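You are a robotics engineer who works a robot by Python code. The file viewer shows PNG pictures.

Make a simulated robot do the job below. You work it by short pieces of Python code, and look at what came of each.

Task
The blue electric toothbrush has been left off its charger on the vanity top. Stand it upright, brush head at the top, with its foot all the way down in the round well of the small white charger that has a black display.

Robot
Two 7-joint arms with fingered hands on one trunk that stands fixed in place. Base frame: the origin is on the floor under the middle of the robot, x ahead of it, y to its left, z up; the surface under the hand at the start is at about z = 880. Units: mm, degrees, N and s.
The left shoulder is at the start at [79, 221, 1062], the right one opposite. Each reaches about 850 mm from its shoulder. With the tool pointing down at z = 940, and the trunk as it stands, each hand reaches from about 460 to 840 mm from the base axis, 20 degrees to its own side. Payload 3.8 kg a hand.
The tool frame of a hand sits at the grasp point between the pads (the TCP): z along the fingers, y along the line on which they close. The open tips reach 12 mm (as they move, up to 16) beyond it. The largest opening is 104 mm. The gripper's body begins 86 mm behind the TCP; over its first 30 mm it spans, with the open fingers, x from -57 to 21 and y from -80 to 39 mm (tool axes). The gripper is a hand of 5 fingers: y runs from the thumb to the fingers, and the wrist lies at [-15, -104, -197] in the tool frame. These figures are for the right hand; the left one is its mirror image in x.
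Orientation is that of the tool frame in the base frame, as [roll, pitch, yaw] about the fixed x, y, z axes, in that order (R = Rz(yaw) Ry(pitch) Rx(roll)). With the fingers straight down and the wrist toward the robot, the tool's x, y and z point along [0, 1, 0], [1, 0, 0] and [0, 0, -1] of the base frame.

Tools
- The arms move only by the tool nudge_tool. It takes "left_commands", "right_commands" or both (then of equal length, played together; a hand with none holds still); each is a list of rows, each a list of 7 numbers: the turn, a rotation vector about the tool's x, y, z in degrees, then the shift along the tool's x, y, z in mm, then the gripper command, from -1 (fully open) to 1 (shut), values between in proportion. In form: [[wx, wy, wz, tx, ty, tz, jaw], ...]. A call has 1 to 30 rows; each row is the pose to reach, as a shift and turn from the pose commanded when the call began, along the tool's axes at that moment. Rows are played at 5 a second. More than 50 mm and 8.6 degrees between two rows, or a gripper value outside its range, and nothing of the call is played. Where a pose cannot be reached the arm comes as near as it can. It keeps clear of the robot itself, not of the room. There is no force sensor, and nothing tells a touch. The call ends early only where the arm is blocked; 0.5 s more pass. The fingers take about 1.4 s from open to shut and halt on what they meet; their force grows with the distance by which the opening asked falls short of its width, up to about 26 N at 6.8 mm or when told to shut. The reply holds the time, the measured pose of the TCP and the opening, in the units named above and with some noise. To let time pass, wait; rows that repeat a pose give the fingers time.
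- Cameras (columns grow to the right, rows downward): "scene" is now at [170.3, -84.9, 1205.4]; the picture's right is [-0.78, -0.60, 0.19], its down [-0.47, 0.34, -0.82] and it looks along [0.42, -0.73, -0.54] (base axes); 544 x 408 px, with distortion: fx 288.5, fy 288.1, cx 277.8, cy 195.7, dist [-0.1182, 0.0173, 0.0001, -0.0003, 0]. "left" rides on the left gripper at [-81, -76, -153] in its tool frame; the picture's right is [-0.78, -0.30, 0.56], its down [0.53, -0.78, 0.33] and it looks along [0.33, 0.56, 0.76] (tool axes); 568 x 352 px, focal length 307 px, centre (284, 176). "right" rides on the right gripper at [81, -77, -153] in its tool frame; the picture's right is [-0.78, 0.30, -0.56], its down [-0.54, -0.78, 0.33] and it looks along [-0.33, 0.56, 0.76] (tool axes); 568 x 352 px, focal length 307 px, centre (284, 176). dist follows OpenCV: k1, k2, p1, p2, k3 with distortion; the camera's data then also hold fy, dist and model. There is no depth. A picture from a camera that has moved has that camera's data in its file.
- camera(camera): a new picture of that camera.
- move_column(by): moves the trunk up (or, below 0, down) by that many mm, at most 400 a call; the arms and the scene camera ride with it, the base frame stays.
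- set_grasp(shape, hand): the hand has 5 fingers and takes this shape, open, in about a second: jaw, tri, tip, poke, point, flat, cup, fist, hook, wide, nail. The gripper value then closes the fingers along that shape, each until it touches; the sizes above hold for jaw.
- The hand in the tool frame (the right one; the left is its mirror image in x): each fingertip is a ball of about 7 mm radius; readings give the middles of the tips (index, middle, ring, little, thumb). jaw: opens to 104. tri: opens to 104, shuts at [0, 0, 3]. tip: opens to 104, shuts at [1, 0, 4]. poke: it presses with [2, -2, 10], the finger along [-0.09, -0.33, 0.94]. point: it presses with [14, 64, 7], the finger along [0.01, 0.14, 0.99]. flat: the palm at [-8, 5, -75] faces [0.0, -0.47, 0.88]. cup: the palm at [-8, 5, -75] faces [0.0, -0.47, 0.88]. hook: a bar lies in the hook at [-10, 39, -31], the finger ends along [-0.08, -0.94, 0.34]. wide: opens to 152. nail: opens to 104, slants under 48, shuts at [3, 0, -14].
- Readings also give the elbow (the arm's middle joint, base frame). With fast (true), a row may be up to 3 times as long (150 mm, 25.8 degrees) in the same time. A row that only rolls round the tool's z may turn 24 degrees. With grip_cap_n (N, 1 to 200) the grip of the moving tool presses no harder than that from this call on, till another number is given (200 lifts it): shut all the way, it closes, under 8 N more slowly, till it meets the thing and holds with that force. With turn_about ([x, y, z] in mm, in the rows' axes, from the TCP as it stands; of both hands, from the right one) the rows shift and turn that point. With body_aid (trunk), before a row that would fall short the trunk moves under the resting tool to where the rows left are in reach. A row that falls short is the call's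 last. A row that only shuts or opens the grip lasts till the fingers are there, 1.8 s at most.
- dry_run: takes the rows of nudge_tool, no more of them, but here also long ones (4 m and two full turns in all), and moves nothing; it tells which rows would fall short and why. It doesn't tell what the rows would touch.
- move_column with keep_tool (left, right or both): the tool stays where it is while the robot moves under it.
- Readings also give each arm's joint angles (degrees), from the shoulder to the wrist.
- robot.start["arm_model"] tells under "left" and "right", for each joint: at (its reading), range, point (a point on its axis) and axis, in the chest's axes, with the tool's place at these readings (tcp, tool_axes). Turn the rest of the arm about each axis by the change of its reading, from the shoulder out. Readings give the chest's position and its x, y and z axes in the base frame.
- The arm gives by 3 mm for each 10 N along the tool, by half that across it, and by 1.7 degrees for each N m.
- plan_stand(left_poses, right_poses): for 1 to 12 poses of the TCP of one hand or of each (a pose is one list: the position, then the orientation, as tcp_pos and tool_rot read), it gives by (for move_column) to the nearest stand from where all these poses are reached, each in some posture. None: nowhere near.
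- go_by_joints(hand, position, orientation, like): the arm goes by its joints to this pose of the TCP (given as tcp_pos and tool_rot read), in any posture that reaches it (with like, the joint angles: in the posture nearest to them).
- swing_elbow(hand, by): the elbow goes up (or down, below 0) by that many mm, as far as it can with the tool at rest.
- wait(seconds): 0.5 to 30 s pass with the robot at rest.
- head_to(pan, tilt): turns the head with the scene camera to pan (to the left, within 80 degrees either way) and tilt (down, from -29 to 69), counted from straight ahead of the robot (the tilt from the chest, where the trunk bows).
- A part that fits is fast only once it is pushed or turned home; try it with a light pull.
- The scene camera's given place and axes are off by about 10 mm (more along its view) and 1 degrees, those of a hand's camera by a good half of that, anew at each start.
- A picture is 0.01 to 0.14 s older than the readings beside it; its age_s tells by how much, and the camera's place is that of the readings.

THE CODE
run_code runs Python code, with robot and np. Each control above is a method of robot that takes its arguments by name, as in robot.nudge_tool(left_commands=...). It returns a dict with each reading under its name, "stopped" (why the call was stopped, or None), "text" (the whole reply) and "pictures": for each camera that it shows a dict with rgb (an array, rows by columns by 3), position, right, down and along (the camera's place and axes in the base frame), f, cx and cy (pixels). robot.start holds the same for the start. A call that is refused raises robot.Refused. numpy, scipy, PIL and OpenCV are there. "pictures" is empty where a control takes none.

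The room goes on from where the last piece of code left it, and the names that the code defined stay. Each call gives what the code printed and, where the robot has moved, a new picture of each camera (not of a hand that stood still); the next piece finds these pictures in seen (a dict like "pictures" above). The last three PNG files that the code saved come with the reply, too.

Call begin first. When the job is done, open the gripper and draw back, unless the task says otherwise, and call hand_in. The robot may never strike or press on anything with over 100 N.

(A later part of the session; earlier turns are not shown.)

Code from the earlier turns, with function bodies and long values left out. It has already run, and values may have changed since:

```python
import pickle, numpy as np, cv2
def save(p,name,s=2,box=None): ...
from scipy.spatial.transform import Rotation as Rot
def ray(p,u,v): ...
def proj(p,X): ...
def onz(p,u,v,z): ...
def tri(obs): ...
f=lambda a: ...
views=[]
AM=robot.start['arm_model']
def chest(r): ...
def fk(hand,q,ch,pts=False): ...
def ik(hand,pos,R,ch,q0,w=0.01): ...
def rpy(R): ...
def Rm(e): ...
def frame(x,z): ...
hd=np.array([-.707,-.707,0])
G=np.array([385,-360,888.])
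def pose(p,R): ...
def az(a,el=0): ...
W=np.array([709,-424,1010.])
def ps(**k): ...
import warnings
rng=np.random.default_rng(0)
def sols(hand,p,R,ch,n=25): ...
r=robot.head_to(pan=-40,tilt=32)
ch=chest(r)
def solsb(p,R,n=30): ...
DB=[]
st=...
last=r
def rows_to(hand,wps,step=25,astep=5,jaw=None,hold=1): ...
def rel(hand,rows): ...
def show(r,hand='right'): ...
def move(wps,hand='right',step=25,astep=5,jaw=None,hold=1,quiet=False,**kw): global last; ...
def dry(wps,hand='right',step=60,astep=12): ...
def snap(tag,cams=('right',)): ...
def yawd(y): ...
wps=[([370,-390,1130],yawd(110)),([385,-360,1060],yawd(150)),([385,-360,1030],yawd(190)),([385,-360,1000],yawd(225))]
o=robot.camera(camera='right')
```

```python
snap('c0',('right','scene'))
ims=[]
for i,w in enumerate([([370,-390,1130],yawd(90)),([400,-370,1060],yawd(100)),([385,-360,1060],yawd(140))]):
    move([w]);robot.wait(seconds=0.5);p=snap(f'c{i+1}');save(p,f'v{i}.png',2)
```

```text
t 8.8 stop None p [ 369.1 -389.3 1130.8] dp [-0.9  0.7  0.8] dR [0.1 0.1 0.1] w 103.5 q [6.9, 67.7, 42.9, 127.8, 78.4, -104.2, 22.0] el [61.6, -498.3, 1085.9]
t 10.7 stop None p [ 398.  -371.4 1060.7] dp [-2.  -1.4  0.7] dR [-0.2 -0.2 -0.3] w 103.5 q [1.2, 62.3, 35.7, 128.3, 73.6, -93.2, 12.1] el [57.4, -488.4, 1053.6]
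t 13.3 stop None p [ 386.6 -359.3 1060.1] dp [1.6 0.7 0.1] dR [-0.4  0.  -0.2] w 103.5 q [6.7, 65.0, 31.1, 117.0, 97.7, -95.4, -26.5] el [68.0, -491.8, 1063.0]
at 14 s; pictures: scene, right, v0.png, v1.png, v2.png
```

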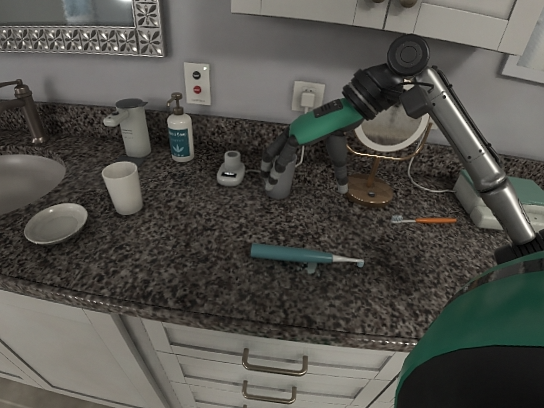

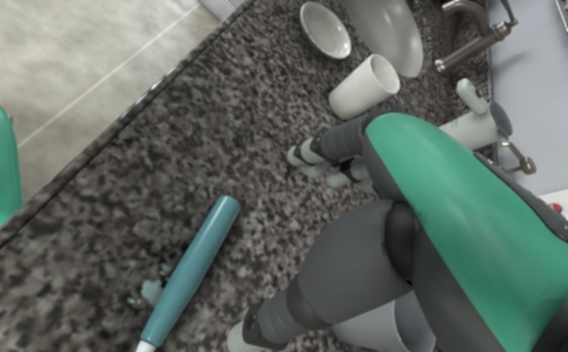

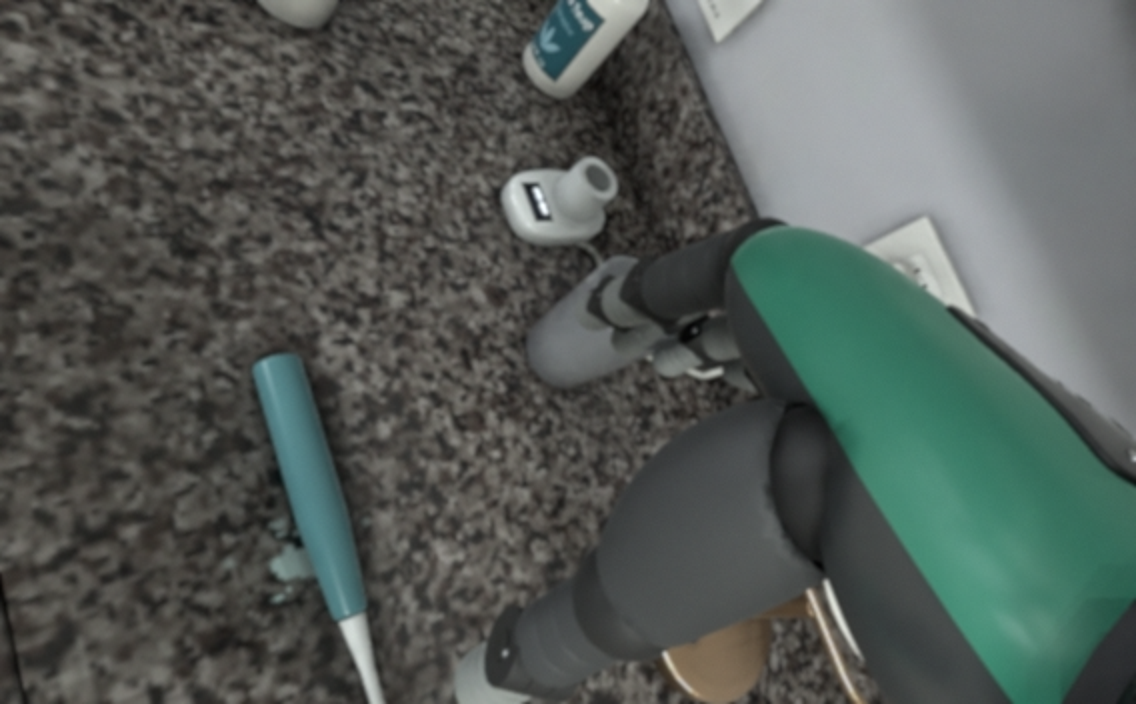

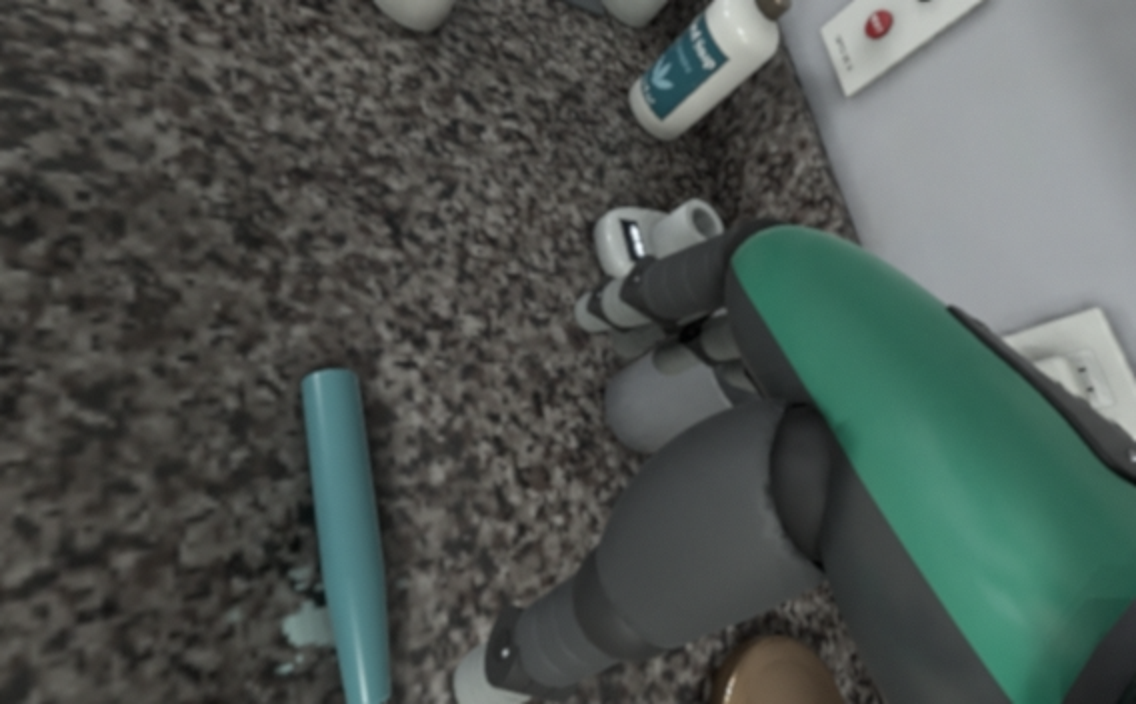

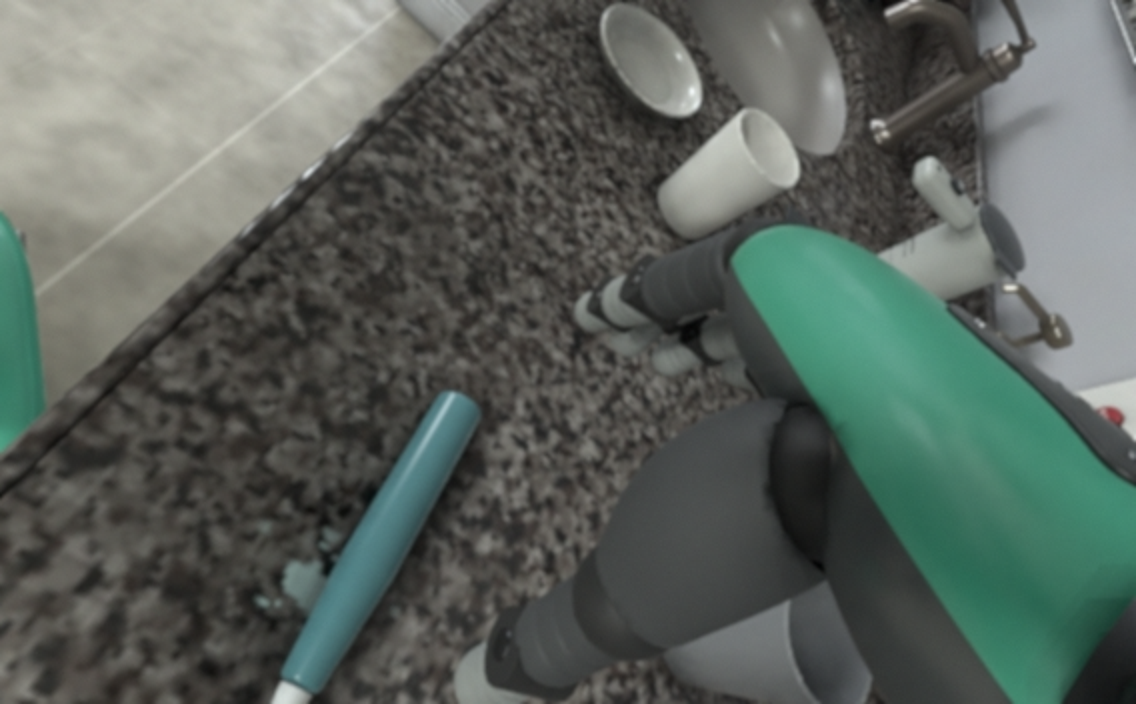

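```python
print('knob',tri([(views[0],797/2,259/2),(DB[0],560,113),(DB[1],408,-1)]))
print('knobL',tri([(views[0],745/2,247/2),(DB[0],560,113)]))
print('knobR',tri([(views[0],797/2,259/2),(DB[0],560,113)]))
print('corner',tri([(views[0],463/2,260/2),(DB[1],231,11)]))
for i,w in enumerate([([385,-360,1040],yawd(180)),([385,-360,1000],yawd(225))]):
    move([w]);robot.wait(seconds=0.5);p=snap(f'd{i+1}');save(p,f'v{i}.png',2)
```

```text
knob (array([ 384.7, -504.8, 1323.9]), [19.4, 27.6, 15.6])
knobL (array([ 469.4, -568.2, 1325. ]), [7.8, 7.8])
knobR (array([ 400.1, -512.9, 1324.8]), [22.2, 22.2])
corner (array([ 738.6, -450.7, 1264.9]), [2.6, 2.6])
t 16.2 stop None p [ 385.2 -357.8 1041.4] dp [0.2 2.2 1.4] dR [-0.2 -0.2 -0.1] w 103.5 q [27.0, 74.4, 0.3, 102.5, 115.9, -101.2, -65.5] el [96.6, -502.6, 1110.4]
t 19.0 stop None p [ 386.3 -360.2 1002.1] dp [ 1.3 -0.2  2.1] dR [ 0.3 -0.  -0.1] w 103.5 q [70.5, 71.6, -54.2, 92.1, 118.7, -115.5, -105.9] el [151.5, -489.2, 1140.8]
at 19 s; pictures: scene, right, v0.png, v1.png
```

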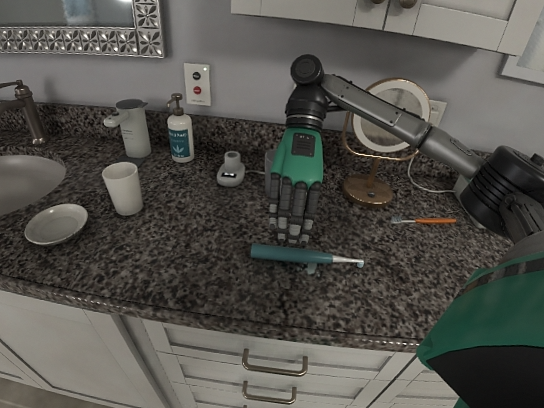

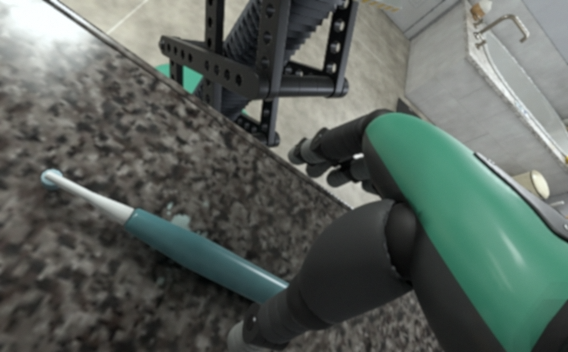

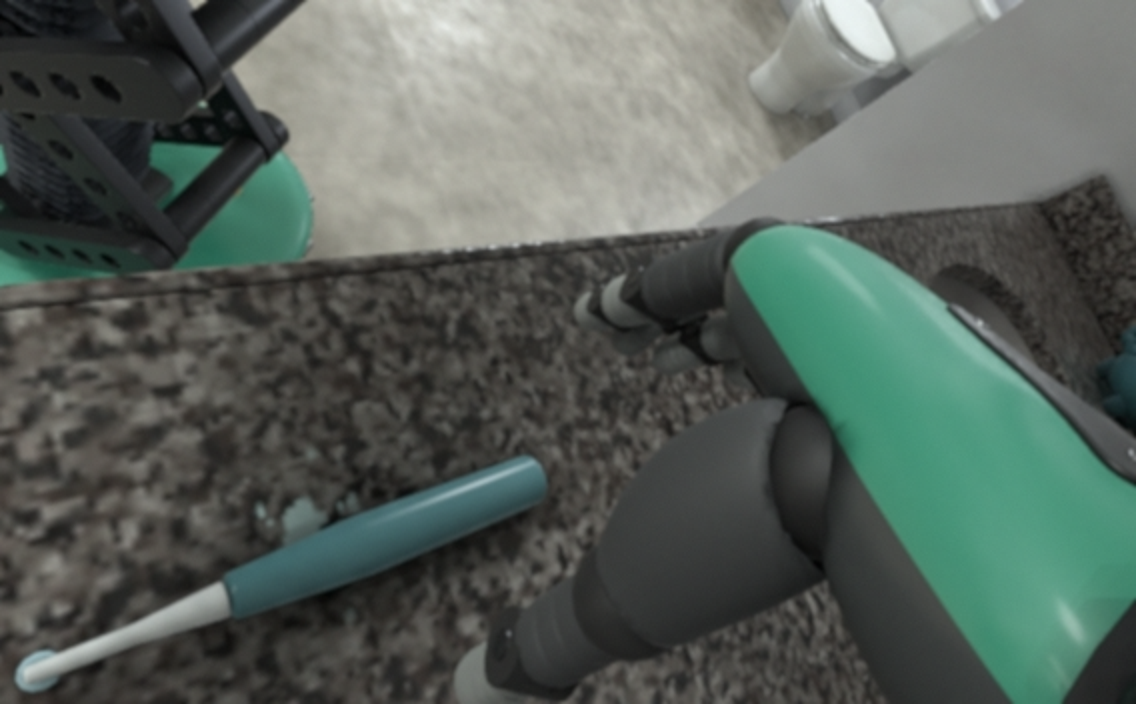

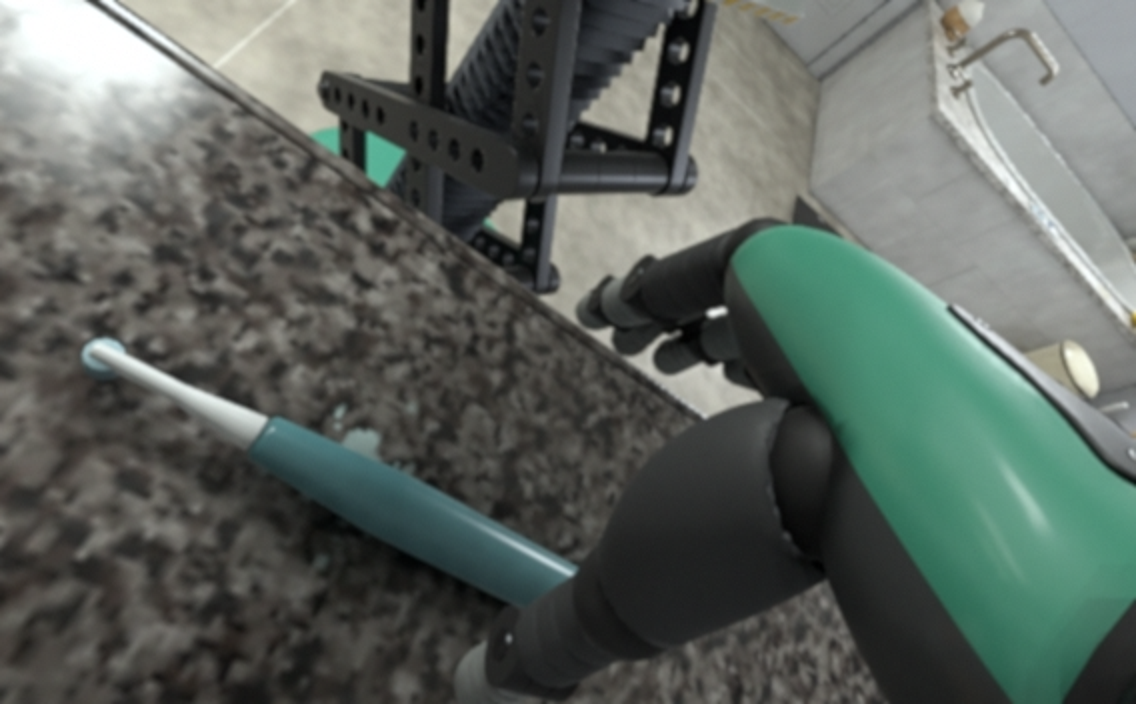

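```python
def grip(j,hand='right',n=1,**kw):
    global last
    r=robot.nudge_tool(**{hand+'_commands':[[0,0,0,0,0,0,float(j)]]*n},**kw);st[hand][2]=j;last=r;return r
for sh in('jaw','tri'):
    robot.set_grasp(shape=sh,hand='right')
    for j in(-1,-.5,0,.2,.45,.7):
        r=grip(j,n=2);print(sh,j,r['right_grip_width'],r['right_fingertips'])
        if j==.45:
            a,b=snap('shape'+sh,('right','scene'));save(a,f'{sh}.png',2)
```

```text
jaw -1 103.5 [[6.0, 58.0, 2.6], [-11.0, 58.8, 3.2], [-28.3, 58.9, 0.4], [-42.2, 57.0, -19.2], [-0.7, -59.8, 1.6]]
jaw -0.5 75.9 [[6.3, 46.5, 4.4], [-11.3, 46.7, 4.3], [-26.4, 46.2, -0.2], [-41.3, 45.0, -13.8], [0.2, -46.6, 3.4]]
jaw 0 51.3 [[5.9, 33.1, 4.4], [-11.4, 33.0, 4.0], [-26.9, 34.2, -0.2], [-42.7, 35.4, -11.7], [0.2, -32.6, 2.8]]
jaw 0.2 41.4 [[6.1, 27.9, 4.0], [-11.4, 28.1, 3.3], [-27.1, 28.3, 0.6], [-42.8, 31.1, -11.5], [0.6, -27.6, 2.6]]
jaw 0.45 29.9 [[5.9, 20.8, 4.2], [-11.0, 21.3, 3.9], [-26.6, 21.4, 0.7], [-42.4, 24.3, -11.9], [0.1, -22.4, 2.4]]
jaw 0.7 15.6 [[5.8, 15.3, 4.5], [-10.8, 15.2, 3.9], [-27.4, 15.8, -0.2], [-43.3, 18.1, -12.2], [0.0, -16.1, 3.0]]
tri -1 96.8 [[9.2, 59.4, 3.5], [-9.4, 58.4, 3.9], [-24.9, -7.7, -55.1], [-36.2, -7.8, -61.9], [0.2, -59.4, 0.6]]
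tri -0.5 79.9 [[8.5, 45.7, 4.8], [-9.2, 46.2, 4.0], [-24.7, -7.7, -54.7], [-36.2, -7.8, -61.9], [0.4, -46.9, 3.6]]
tri 0 51.2 [[8.0, 33.4, 3.8], [-8.7, 33.2, 5.0], [-24.7, -7.7, -54.7], [-36.7, -7.9, -62.1], [-0.7, -34.4, 2.9]]
tri 0.2 39.8 [[7.7, 28.2, 4.2], [-9.4, 28.0, 4.3], [-24.1, -7.1, -55.2], [-35.4, -7.8, -62.1], [0.5, -28.6, 2.9]]
tri 0.45 28.0 [[7.7, 21.6, 3.6], [-9.3, 21.7, 4.0], [-24.9, -6.8, -54.9], [-37.7, -7.7, -60.8], [-0.2, -22.2, 2.9]]
tri 0.7 16.4 [[8.2, 13.8, 4.2], [-8.9, 14.8, 2.7], [-24.9, -6.8, -54.9], [-35.7, -8.4, -61.6], [0.1, -13.3, 2.9]]
at 35 s; pictures: scene, right, jaw.png, tri.png
```

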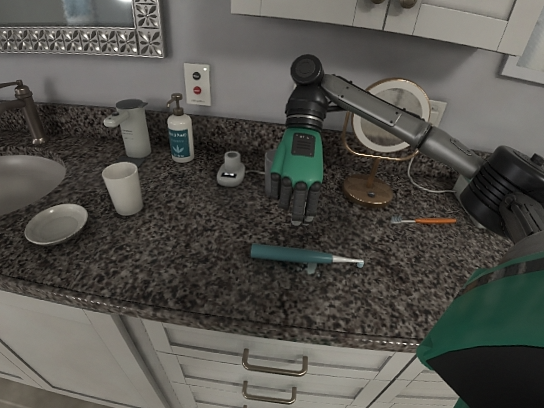

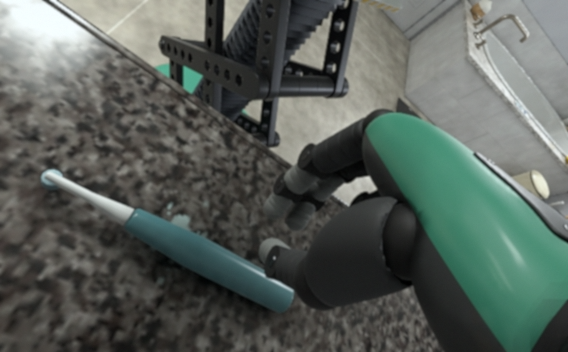

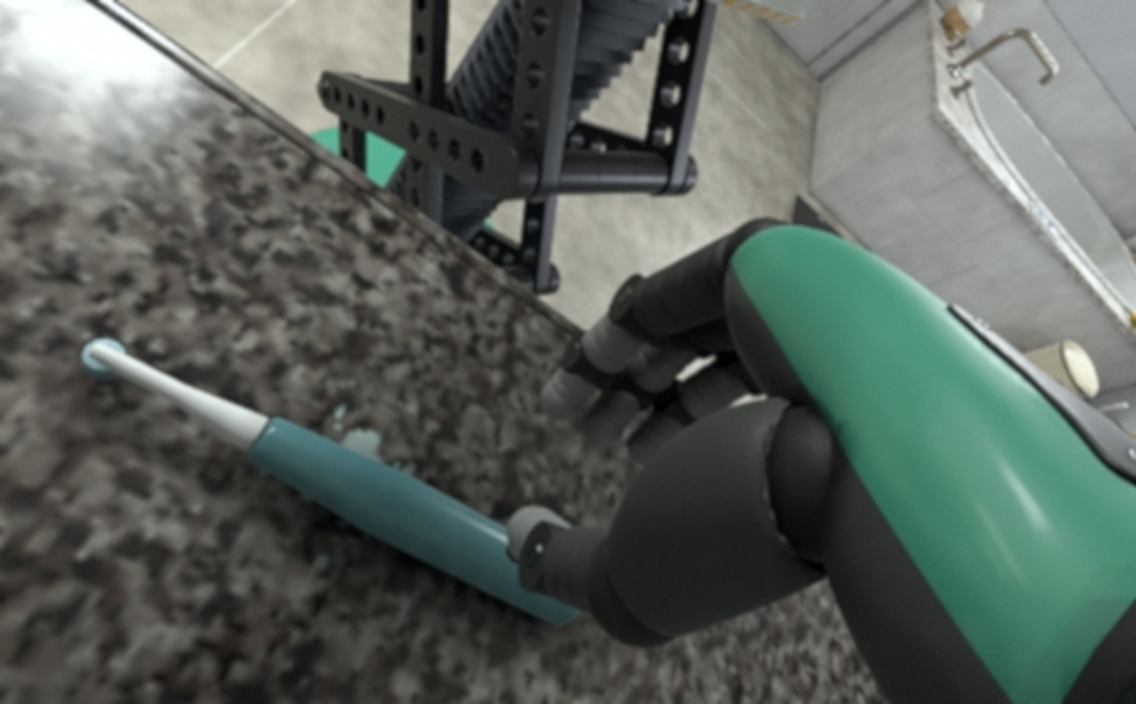

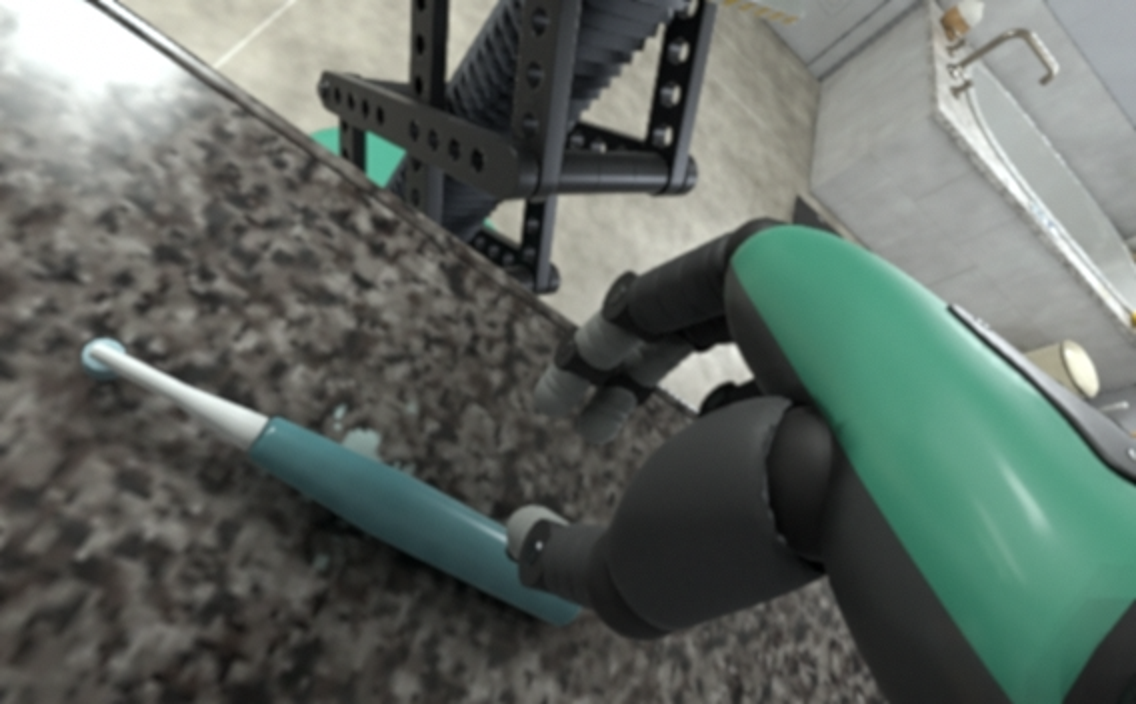

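```python
grip(.45,n=2)
Rp=yawd(225);Ri=frame([0,0,1],az(-30))
def slerp(Ra,Rb,t): return Ra@Rot.from_rotvec(Rot.from_matrix(Ra.T@Rb).as_rotvec()*t).as_matrix()
print(np.degrees(Rot.from_matrix(Ri@Rp.T).as_rotvec()))
path=[(np.array([430,-360,1030.]),slerp(Rp,Ri,.2)),(np.array([480,-370,1070.]),slerp(Rp,Ri,.5)),(np.array([540,-370,1090.]),slerp(Rp,Ri,.8)),(np.array([590,-355,1090.]),Ri)]
ch=chest(last);q=np.array(last['right_joint angles'])
for p,R,j in rows_to('right',path,60,12,None,0):
    q,e=ik('right',p,R,ch,q,w=0.02);P=fk('right',q,ch,True)[2]
    print(p,q.round(0),round(e,1),'el',P[3].round(0),'wr',P[5].round(0),'foot',(p-110*R[:,0]).round(0),'head',(p+115*R[:,0]).round(0))
dry(path+[(np.array([709,-424,1070.]),Ri),(np.array([709,-424,1000.]),Ri)])
```

```text
[-100.2  -13.2   80.2]
[ 400. -360. 1010.] [  92.   70.  -78.   91.  117. -115. -109.] 0.0 el [ 173. -484. 1169.] wr [ 486. -392. 1214.] foot [ 470. -276. 1002.] head [ 327. -448. 1019.]
[ 415. -360. 1020.] [ 106.   65.  -94.   90.  115. -115. -112.] 0.0 el [ 191. -473. 1197.] wr [ 499. -360. 1227.] foot [ 477. -271. 1003.] head [ 350. -453. 1038.]
[ 430. -360. 1030.] [ 115.   60. -104.   90.  113. -115. -115.] 0.0 el [ 208. -459. 1221.] wr [ 509. -328. 1237.] foot [ 484. -268. 1003.] head [ 373. -456. 1058.]
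[ 442.5 -362.5 1040. ] [ 121.   55. -112.   90.  109. -115. -118.] 0.0 el [ 220. -445. 1242.] wr [ 513. -296. 1242.] foot [ 488. -270. 1002.] head [ 395. -459. 1080.]
[ 455. -365. 1050.] [ 126.   51. -118.   91.  105. -115. -121.] 0.0 el [ 229. -431. 1260.] wr [ 514. -266. 1242.] foot [ 491. -274. 1000.] head [ 417. -460. 1102.]
[ 467.5 -367.5 1060. ] [ 128.   47. -122.   93.  100. -115. -123.] 0.0 el [ 237. -417. 1274.] wr [ 511. -239. 1238.] foot [ 495. -280.  999.] head [ 438. -459. 1124.]
[ 480. -370. 1070.] [ 130.   44. -125.   94.   94. -115. -126.] 0.0 el [ 242. -406. 1284.] wr [ 506. -215. 1230.] foot [ 500. -289.  998.] head [ 459. -455. 1145.]
[ 495. -370. 1075.] [ 130.   41. -128.   96.   88. -115. -127.] 0.0 el [ 250. -394. 1289.] wr [ 501. -194. 1213.] foot [ 508. -297.  994.] head [ 481. -446. 1160.]
[ 510. -370. 1080.] [ 131.   38. -131.   98.   81. -114. -129.] 0.0 el [ 256. -383. 1293.] wr [ 494. -178. 1194.] foot [ 518. -307.  990.] head [ 502. -435. 1174.]
[ 525. -370. 1085.] [ 131.   36. -134.  100.   74. -113. -131.] 0.0 el [ 261. -373. 1297.] wr [ 487. -168. 1172.] foot [ 528. -319.  988.] head [ 522. -423. 1187.]
[ 540. -370. 1090.] [ 131.   33. -138.  101.   67. -112. -132.] 0.0 el [ 266. -364. 1300.] wr [ 479. -163. 1150.] foot [ 540. -332.  987.] head [ 540. -410. 1198.]
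[ 556.7 -365.  1090. ] [ 130.   30. -142.  102.   61. -110. -133.] 0.0 el [ 274. -352. 1299.] wr [ 475. -159. 1124.] foot [ 556. -339.  983.] head [ 558. -392. 1202.]
[ 573.3 -360.  1090. ] [ 129.   27. -146.  101.   54. -109. -133.] 0.0 el [ 281. -341. 1297.] wr [ 473. -160. 1099.] foot [ 572. -347.  981.] head [ 574. -373. 1204.]
[ 590. -355. 1090.] [ 127.   27. -147.  101.   45. -109. -135.] 0.0 el [ 287. -339. 1286.] wr [ 471. -166. 1075.] foot [ 590. -355.  980.] head [ 590. -355. 1205.]
every row is in reach
right fingertips at the last pose, as now bent (base frame): [[702.0, -444.0, 1010.0], [702.0, -444.0, 993.0], [665.0, -390.0, 977.0], [660.0, -387.0, 966.0], [723.0, -407.0, 1002.0]]
at 36 s; pictures: scene, right
```

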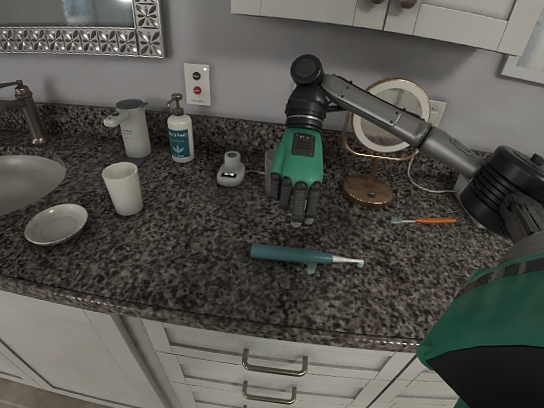

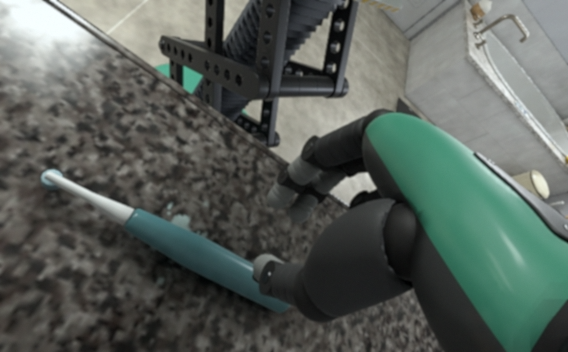

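```python
path=[(np.array([430,-360,1000.]),slerp(Rp,Ri,.2)),(np.array([480,-370,1030.]),slerp(Rp,Ri,.5)),(np.array([540,-370,1050.]),slerp(Rp,Ri,.8)),(np.array([590,-355,1060.]),Ri)]
for i,w in enumerate(path):
    move([w],astep=4);robot.wait(seconds=0.5);p=snap(f'e{i+1}')
    if i: save(p,f'v{i}.png',2)
```

```text
t 38.5 stop None p [ 430.1 -360.3 1000.3] dp [ 0.1 -0.3  0.3] dR [-0.  -0.1  0.2] w 28.2 q [101.8, 61.0, -92.3, 90.1, 106.6, -115.3, -114.0] el [209.8, -462.7, 1193.5]
t 41.3 stop None p [ 479.8 -369.7 1032.5] dp [-0.2  0.3  2.5] dR [ 0.2 -0.1 -0.3] w 28.3 q [115.7, 46.4, -115.6, 94.0, 86.1, -115.9, -122.7] el [250.7, -412.3, 1251.1]
t 44.2 stop None p [ 541.3 -369.5 1051.4] dp [1.3 0.5 1.4] dR [-0.   0.1 -0.4] w 28.3 q [117.1, 34.5, -132.9, 97.2, 59.7, -112.9, -129.3] el [277.2, -368.8, 1270.8]
t 46.6 stop None p [ 590.7 -354.7 1060.4] dp [0.7 0.3 0.4] dR [-0.1 -0.1 -0.2] w 28.3 q [115.4, 26.2, -144.7, 94.5, 41.1, -109.6, -132.1] el [295.3, -334.9, 1265.7]
at 47 s; pictures: scene, right, v1.png, v2.png, v3.png
```

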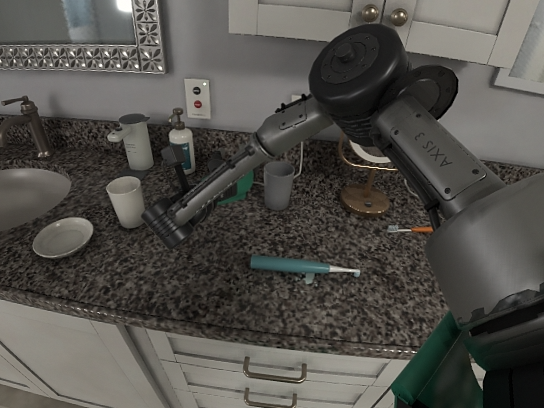

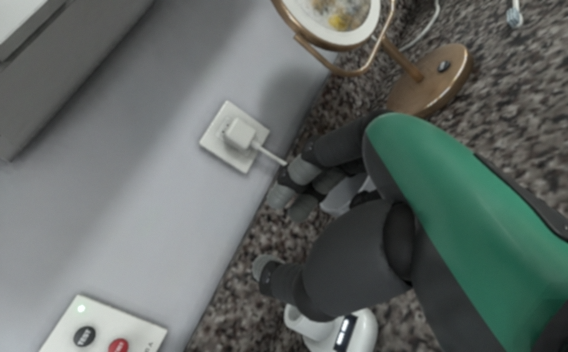

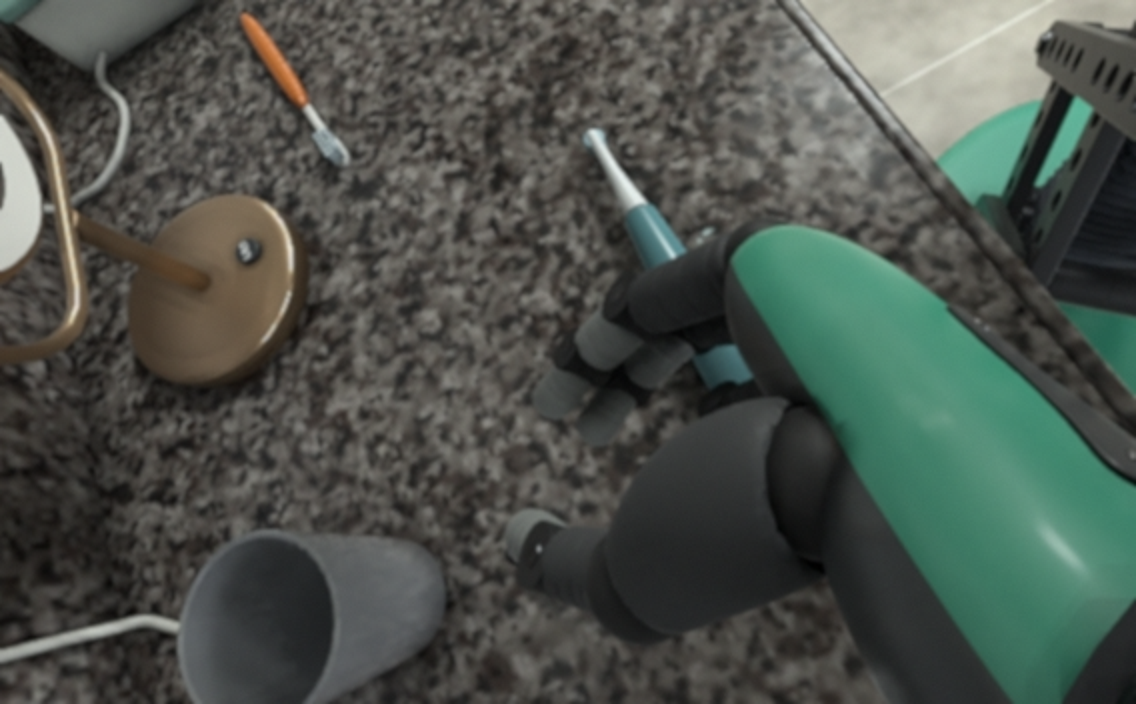

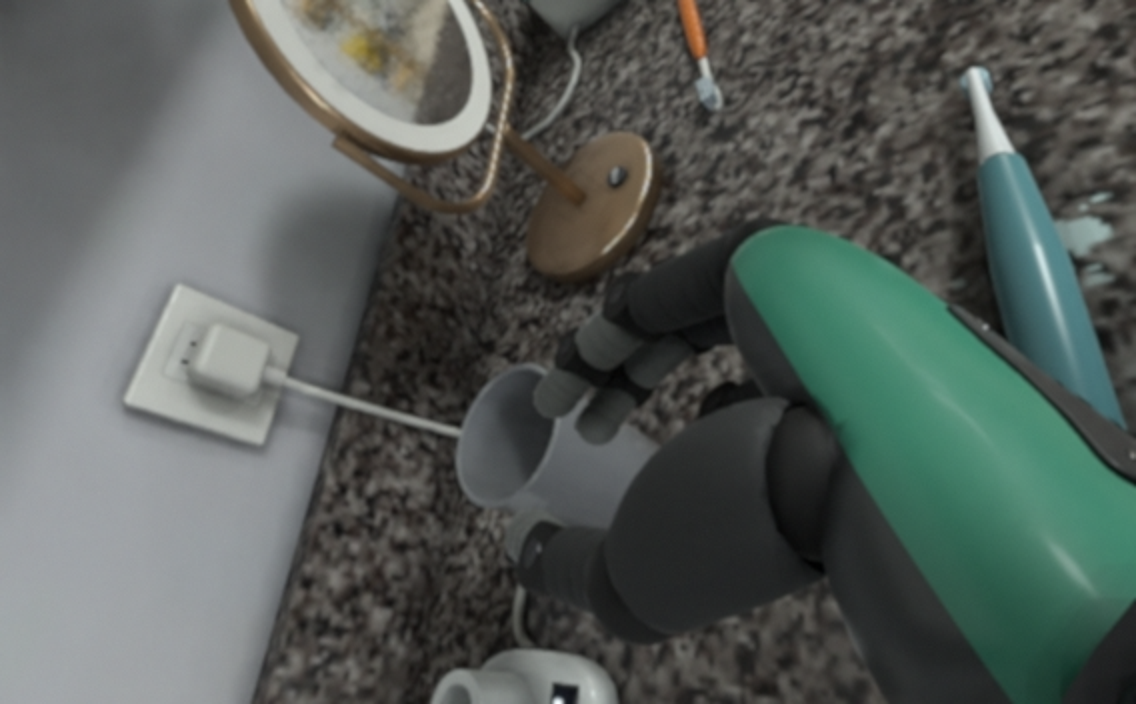

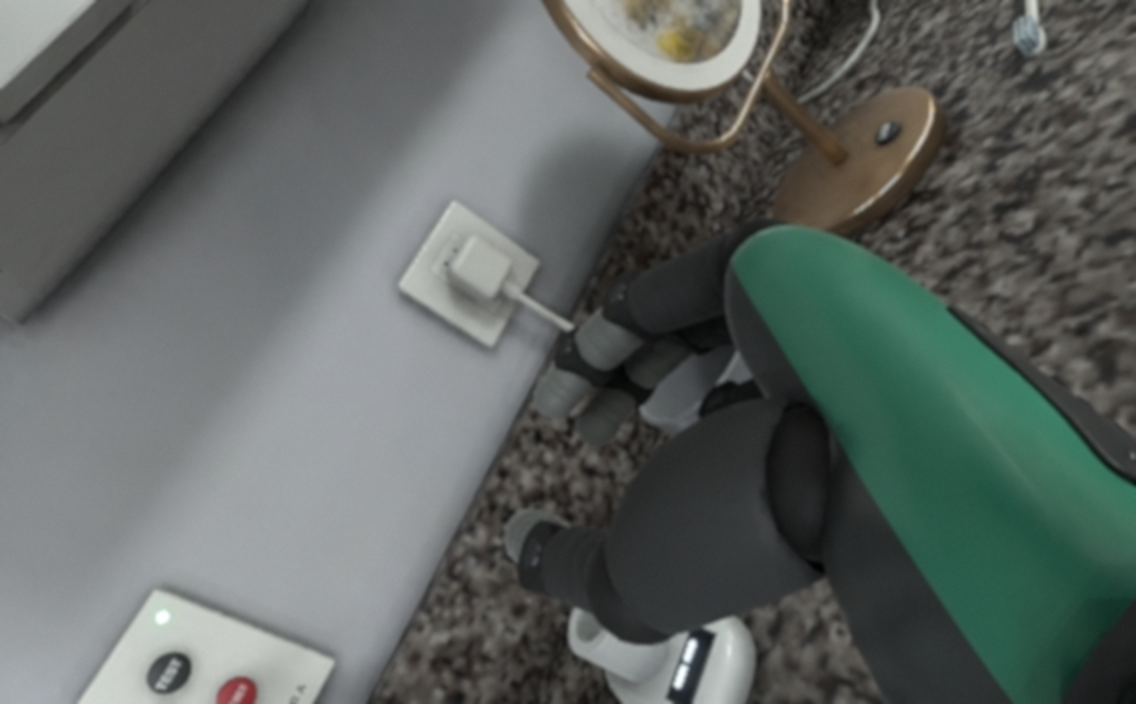

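```python
for i,w in enumerate([([660,-360,1060],Ri),([709,-424,1060],Ri)]):
    move([w],astep=4);robot.wait(seconds=0.5);p,s=snap(f'f{i+1}',('right','scene'));save(p,f'v{i}.png',2)
save(s,'s.png',2);print(last['text'])
```

```text
t 48.4 stop None p [ 660.4 -359.2 1061.6] dp [0.4 0.8 1.6] dR [-0.1 -0.2 -0.2] w 28.3 q [106.9, 23.6, -136.4, 75.0, 34.5, -103.0, -143.1] el [313.7, -320.2, 1229.3]
t 50.3 stop None p [ 709.3 -424.6 1058.9] dp [ 0.3 -0.6 -1.1] dR [-0.1 -0.1 -0.2] w 28.3 q [98.5, 25.3, -129.8, 56.3, 26.3, -90.3, -150.8] el [311.2, -327.9, 1190.7]
t: 50.3
left_tcp_pos: [483.7, -4.5, 1259.0]
left_tool_rot: [-179.9, -0.1, 89.9]
left_grip_width: 103.9
left_shape: jaw
left_fingertips: [[-6.3, 57.5, 3.6], [10.8, 58.9, 4.8], [28.0, 59.7, -0.6], [42.9, 56.7, -19.0], [-0.8, -59.2, 1.7]]
left_joint angles: [104.4, 13.7, -55.4, 90.4, 60.4, -114.6, 61.8]
left_elbow: [320.4, 266.8, 1258.8]
right_tcp_pos: [709.3, -424.6, 1058.9]
right_tool_rot: [19.7, -89.8, 130.1]
right_grip_width: 28.3
right_shape: tri
right_fingertips: [[8.5, 21.2, 3.8], [-8.9, 21.1, 3.8], [-24.9, -6.8, -54.9], [-35.8, -7.7, -60.4], [0.4, -21.9, 3.4]]
right_joint angles: [98.5, 25.3, -129.8, 56.3, 26.3, -90.3, -150.8]
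right_elbow: [311.2, -327.9, 1190.7]
right joints allow a turn about the tool's z of: [360.0, -40.0]
trunk travel left (down, up): [-272.0, 185.0]
chest position: [-2.1, 0.1, 1200.2]
chest axes: [[0.9959, 0.0, -0.0909], [0.0, 1.0, -0.0001], [0.0909, 0.0001, 0.9959]]
head pan, tilt: [-40.1, 32.1]
at 51 s; pictures: scene, right, v0.png, v1.png, s.png
```

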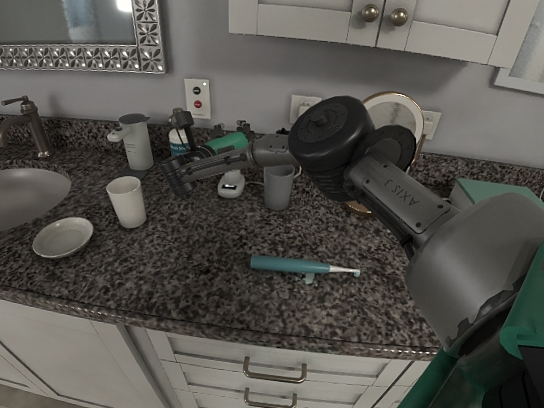

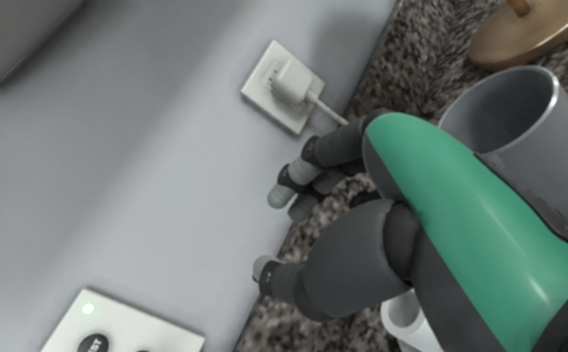

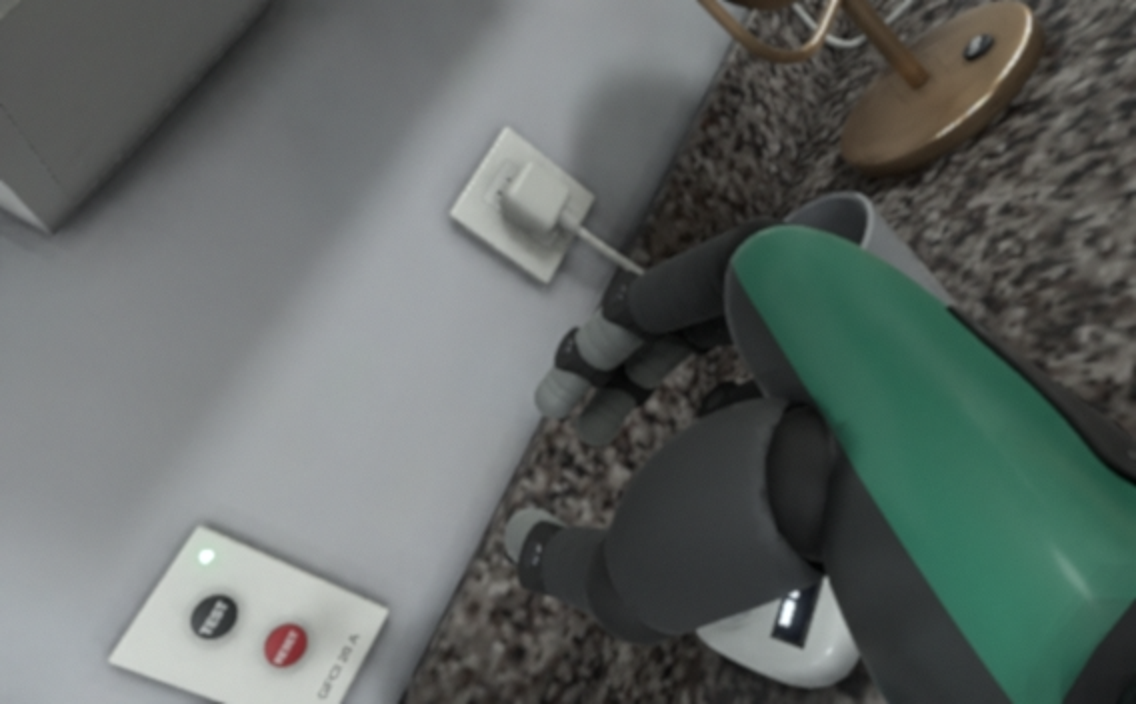

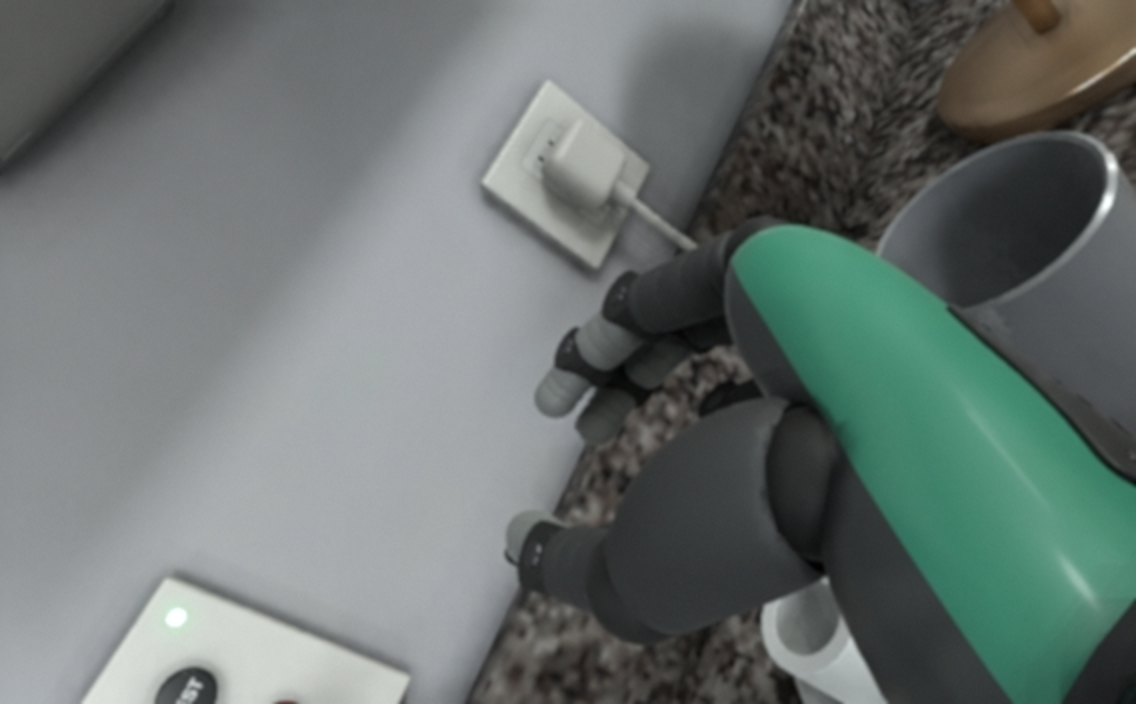

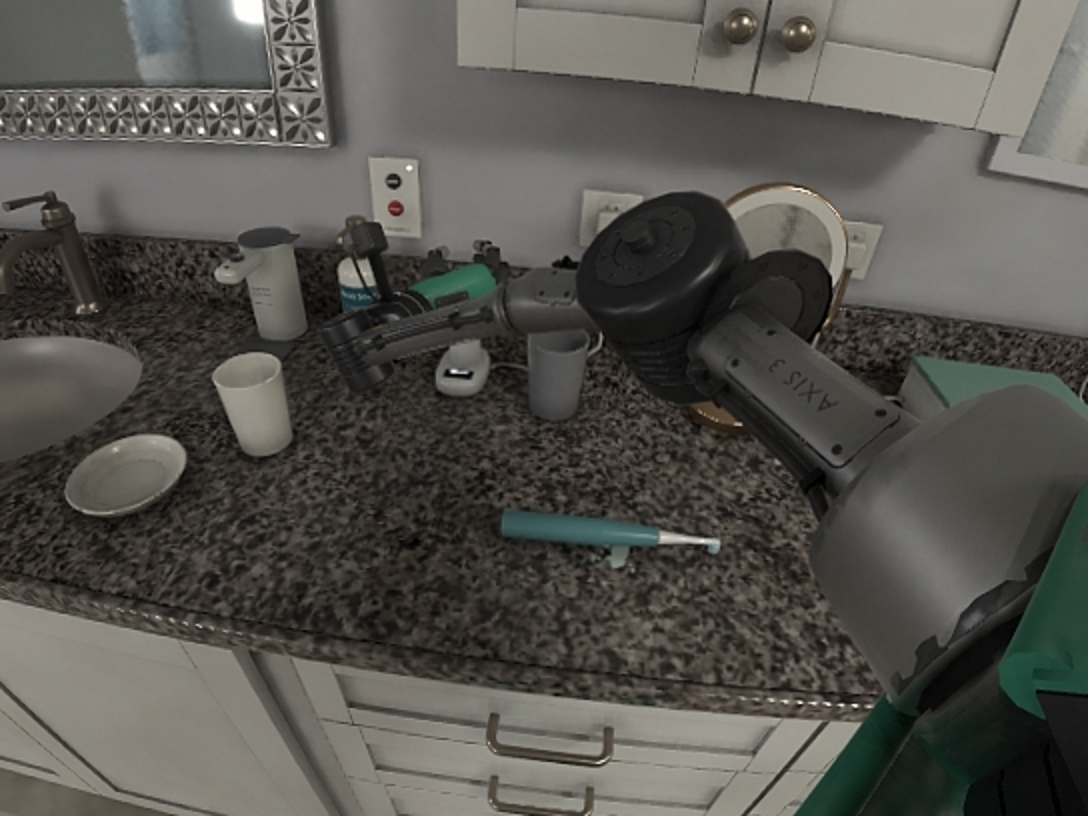

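```python
def camintool(p,hand='right'):
    R=Rm(p['rd'][hand+'_tool_rot']);t=np.array(p['rd'][hand+'_tcp_pos'])
    return R.T@(p['position']-t),R.T@np.stack([p['right'],p['down'],p['along']],1)
cs=[camintool(p) for p in DB if p['cam']=='right']
np.set_printoptions(precision=2,suppress=True)
for c in cs: print(c[0],np.degrees(Rot.from_matrix(cs[1][1].T@c[1]).as_rotvec()))
ct=np.mean([c[0] for c in cs],0);cR=Rot.from_matrix(np.array([c[1] for c in cs])).mean().as_matrix()
WELL=np.array([709,-424,939.])
def viewpose(R,X,u,v,d):
    dr=np.array([(u-284)/307.3,(v-176)/307.3,1]);dr/=np.linalg.norm(dr)
    C=X-R@cR@dr*d
    return C-R@ct,C
ch=chest(last);q=np.array(last['right_joint angles'])
cand=[(frame([0,0,1],az(-30))@Rot.from_euler('y',-25,degrees=True).as_matrix(),200,230,300),
(frame([0,0,1],az(-30))@Rot.from_euler('y',-50,degrees=True).as_matrix(),170,220,270),
(frame([0,0,1],az(-50))@Rot.from_euler('y',-65,degrees=True).as_matrix(),170,200,260),
(slerp(Rp,Ri,.5),170,250,260),
(yawd(270),120,250,250),(yawd(300),150,220,260)]
for R,u,v,d in cand:
    p,C=viewpose(R,WELL,u,v,d);qq,e=ik('right',p,R,ch,q,.02);P=fk('right',qq,ch,True)[2]
    print(p,'cam',C,'z',R[:,2],'q',qq.round(0),round(e,1),'el',P[3].round(0),'wr',P[5].round(0),'knuck',p+R@[-20,60,-50])
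```

```text
[  82.13  -76.92 -152.07] [-0.01 -0.09 -0.07]
[  80.5   -77.13 -152.73] [-0. -0. -0.]
[  81.89  -75.67 -151.95] [-0.14 -0.22 -0.17]
[  83.51  -77.97 -152.49] [ 0.24 -0.11  0.02]
[  82.54  -75.57 -150.93] [-0.11 -0.03  0.11]
[  79.25  -73.86 -151.44] [ 0.02 -0.16 -0.04]
[  79.26  -74.14 -151.34] [ 0.06 -0.19 -0.11]
[  79.26  -74.14 -151.34] [ 0.06 -0.2  -0.11]
[  81.29  -76.49 -151.08] [-0.07  0.13  0.08]
[  77.84  -76.14 -154.73] [-0.03 -0.18 -0.06]
[  82.1   -74.73 -153.54] [-0.06 -0.07 -0.11]
[  81.29  -76.29 -153.18] [-0.06 -0.14 -0.01]
[  79.44  -76.92 -153.57] [ 0.08 -0.07 -0.22]
[  82.    -76.16 -155.19] [-0.04 -0.04 -0.11]
[ 614.45 -345.43  974.24] cam [ 562.26 -227.7  1112.01] z [ 0.78 -0.45 -0.42] q [ 102.   32. -125.   85.   41. -102. -156.] 0.0 el [ 298. -356. 1209.] wr [ 506. -162. 1044.] knuck [ 537.88 -370.51  977.25]
[ 623.   -364.88  985.09] cam [ 629.67 -281.13 1153.93] z [ 0.56 -0.32 -0.77] q [ 121.   24. -147.   81.   78.  -82. -172.] 15.1 el [ 294. -325. 1294.] wr [ 542. -201. 1117.] knuck [ 551.89 -393.11 1010.54]
[ 663.86 -342.38  994.54] cam [ 727.65 -300.38 1166.97] z [ 0.27 -0.32 -0.91] q [ 111.   18. -134.   57.   90.  -94. -172.] 66.0 el [ 316. -293. 1255.] wr [ 608. -182. 1150.] knuck [ 592.66 -350.88 1031.41]
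[ 667.73 -332.54  970.71] cam [ 666.13 -281.64 1152.3 ] z [ 0.37 -0.66 -0.65] q [  89.    2.  -85.   11.   48. -101. -159.] 25.2 el [ 329. -202. 1167.] wr [ 656. -180. 1135.] knuck [ 598.3  -291.75  966.7 ]
[ 678.67 -353.64 1032.05] cam [ 754.54 -434.52 1184.59] z [-0.  0. -1.] q [ 100.   21.  -92.   24.   90. -112. -172.] 98.1 el [ 320. -297. 1221.] wr [ 648. -307. 1246.] knuck [ 618.67 -333.64 1082.05]
[ 676.02 -369.37 1034.94] cam [ 782.16 -401.48 1187.47] z [-0. -0. -1.] q [ 107.   29. -108.   52.   90. -105. -172.] 127.8 el [ 302. -340. 1242.] wr [ 619. -252. 1229.] knuck [ 614.06 -382.05 1084.94]
at 51 s; pictures: none, as the robot has not moved
```

```python
def settle(s=0.8):
    global last
    last=robot.wait(seconds=s);return last
def tiltR(a,t): return frame([0,0,1],az(a))@Rot.from_euler('y',-t,degrees=True).as_matrix()
vs=[([720,-440,1040],Ri),([690,-440,1040],Ri),([650,-370,1030],tiltR(-30,15)),([630,-345,995],tiltR(-30,25)),([640,-350,990],tiltR(-15,30))]
dry(vs)
for i,w in enumerate(vs):
    move([w],astep=4);settle();p=snap(f'g{i+1}');save(p,f'v{i}.png',2)
```

```text
every row is in reach
right fingertips at the last pose, as now bent (base frame): [[642.0, -372.0, 997.0], [634.0, -370.0, 982.0], [584.0, -327.0, 997.0], [574.0, -324.0, 991.0], [648.0, -329.0, 990.0]]
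t 51.9 stop None p [ 720.6 -440.5 1040.3] dp [ 0.6 -0.5  0.3] dR [-0.12 -0.16 -0.3 ] w 28.3 q [94.1, 22.9, -129.5, 47.4, 26.0, -85.3, -150.8] el [313.3, -314.6, 1169.8]
t 53.6 stop None p [ 690.6 -440.5 1041.4] dp [ 0.6 -0.5  1.4] dR [-0.03 -0.1  -0.1 ] w 28.3 q [98.1, 29.3, -130.4, 61.7, 24.3, -91.6, -147.8] el [299.9, -342.5, 1191.9]
t 55.6 stop None p [ 651.4 -368.8 1031.4] dp [1.4 1.2 1.4] dR [-0.23  0.01  0.03] w 28.3 q [103.5, 31.7, -125.1, 79.0, 34.1, -101.0, -157.0] el [298.3, -354.2, 1217.7]
t 57.5 stop None p [ 631.  -345.3  995.5] dp [ 1.  -0.3  0.5] dR [-0.25 -0.09  0.04] w 28.3 q [101.8, 31.8, -122.3, 82.0, 40.4, -102.0, -160.5] el [300.1, -355.9, 1211.5]
t 59.5 stop None p [ 640.1 -350.9  990.7] dp [ 0.1 -0.9  0.7] dR [ 0.19 -0.05 -0.05] w 28.3 q [106.3, 40.8, -125.1, 91.7, 35.0, -89.2, -168.9] el [271.3, -396.2, 1224.9]
at 60 s; pictures: scene, right, v2.png, v3.png, v4.png
```

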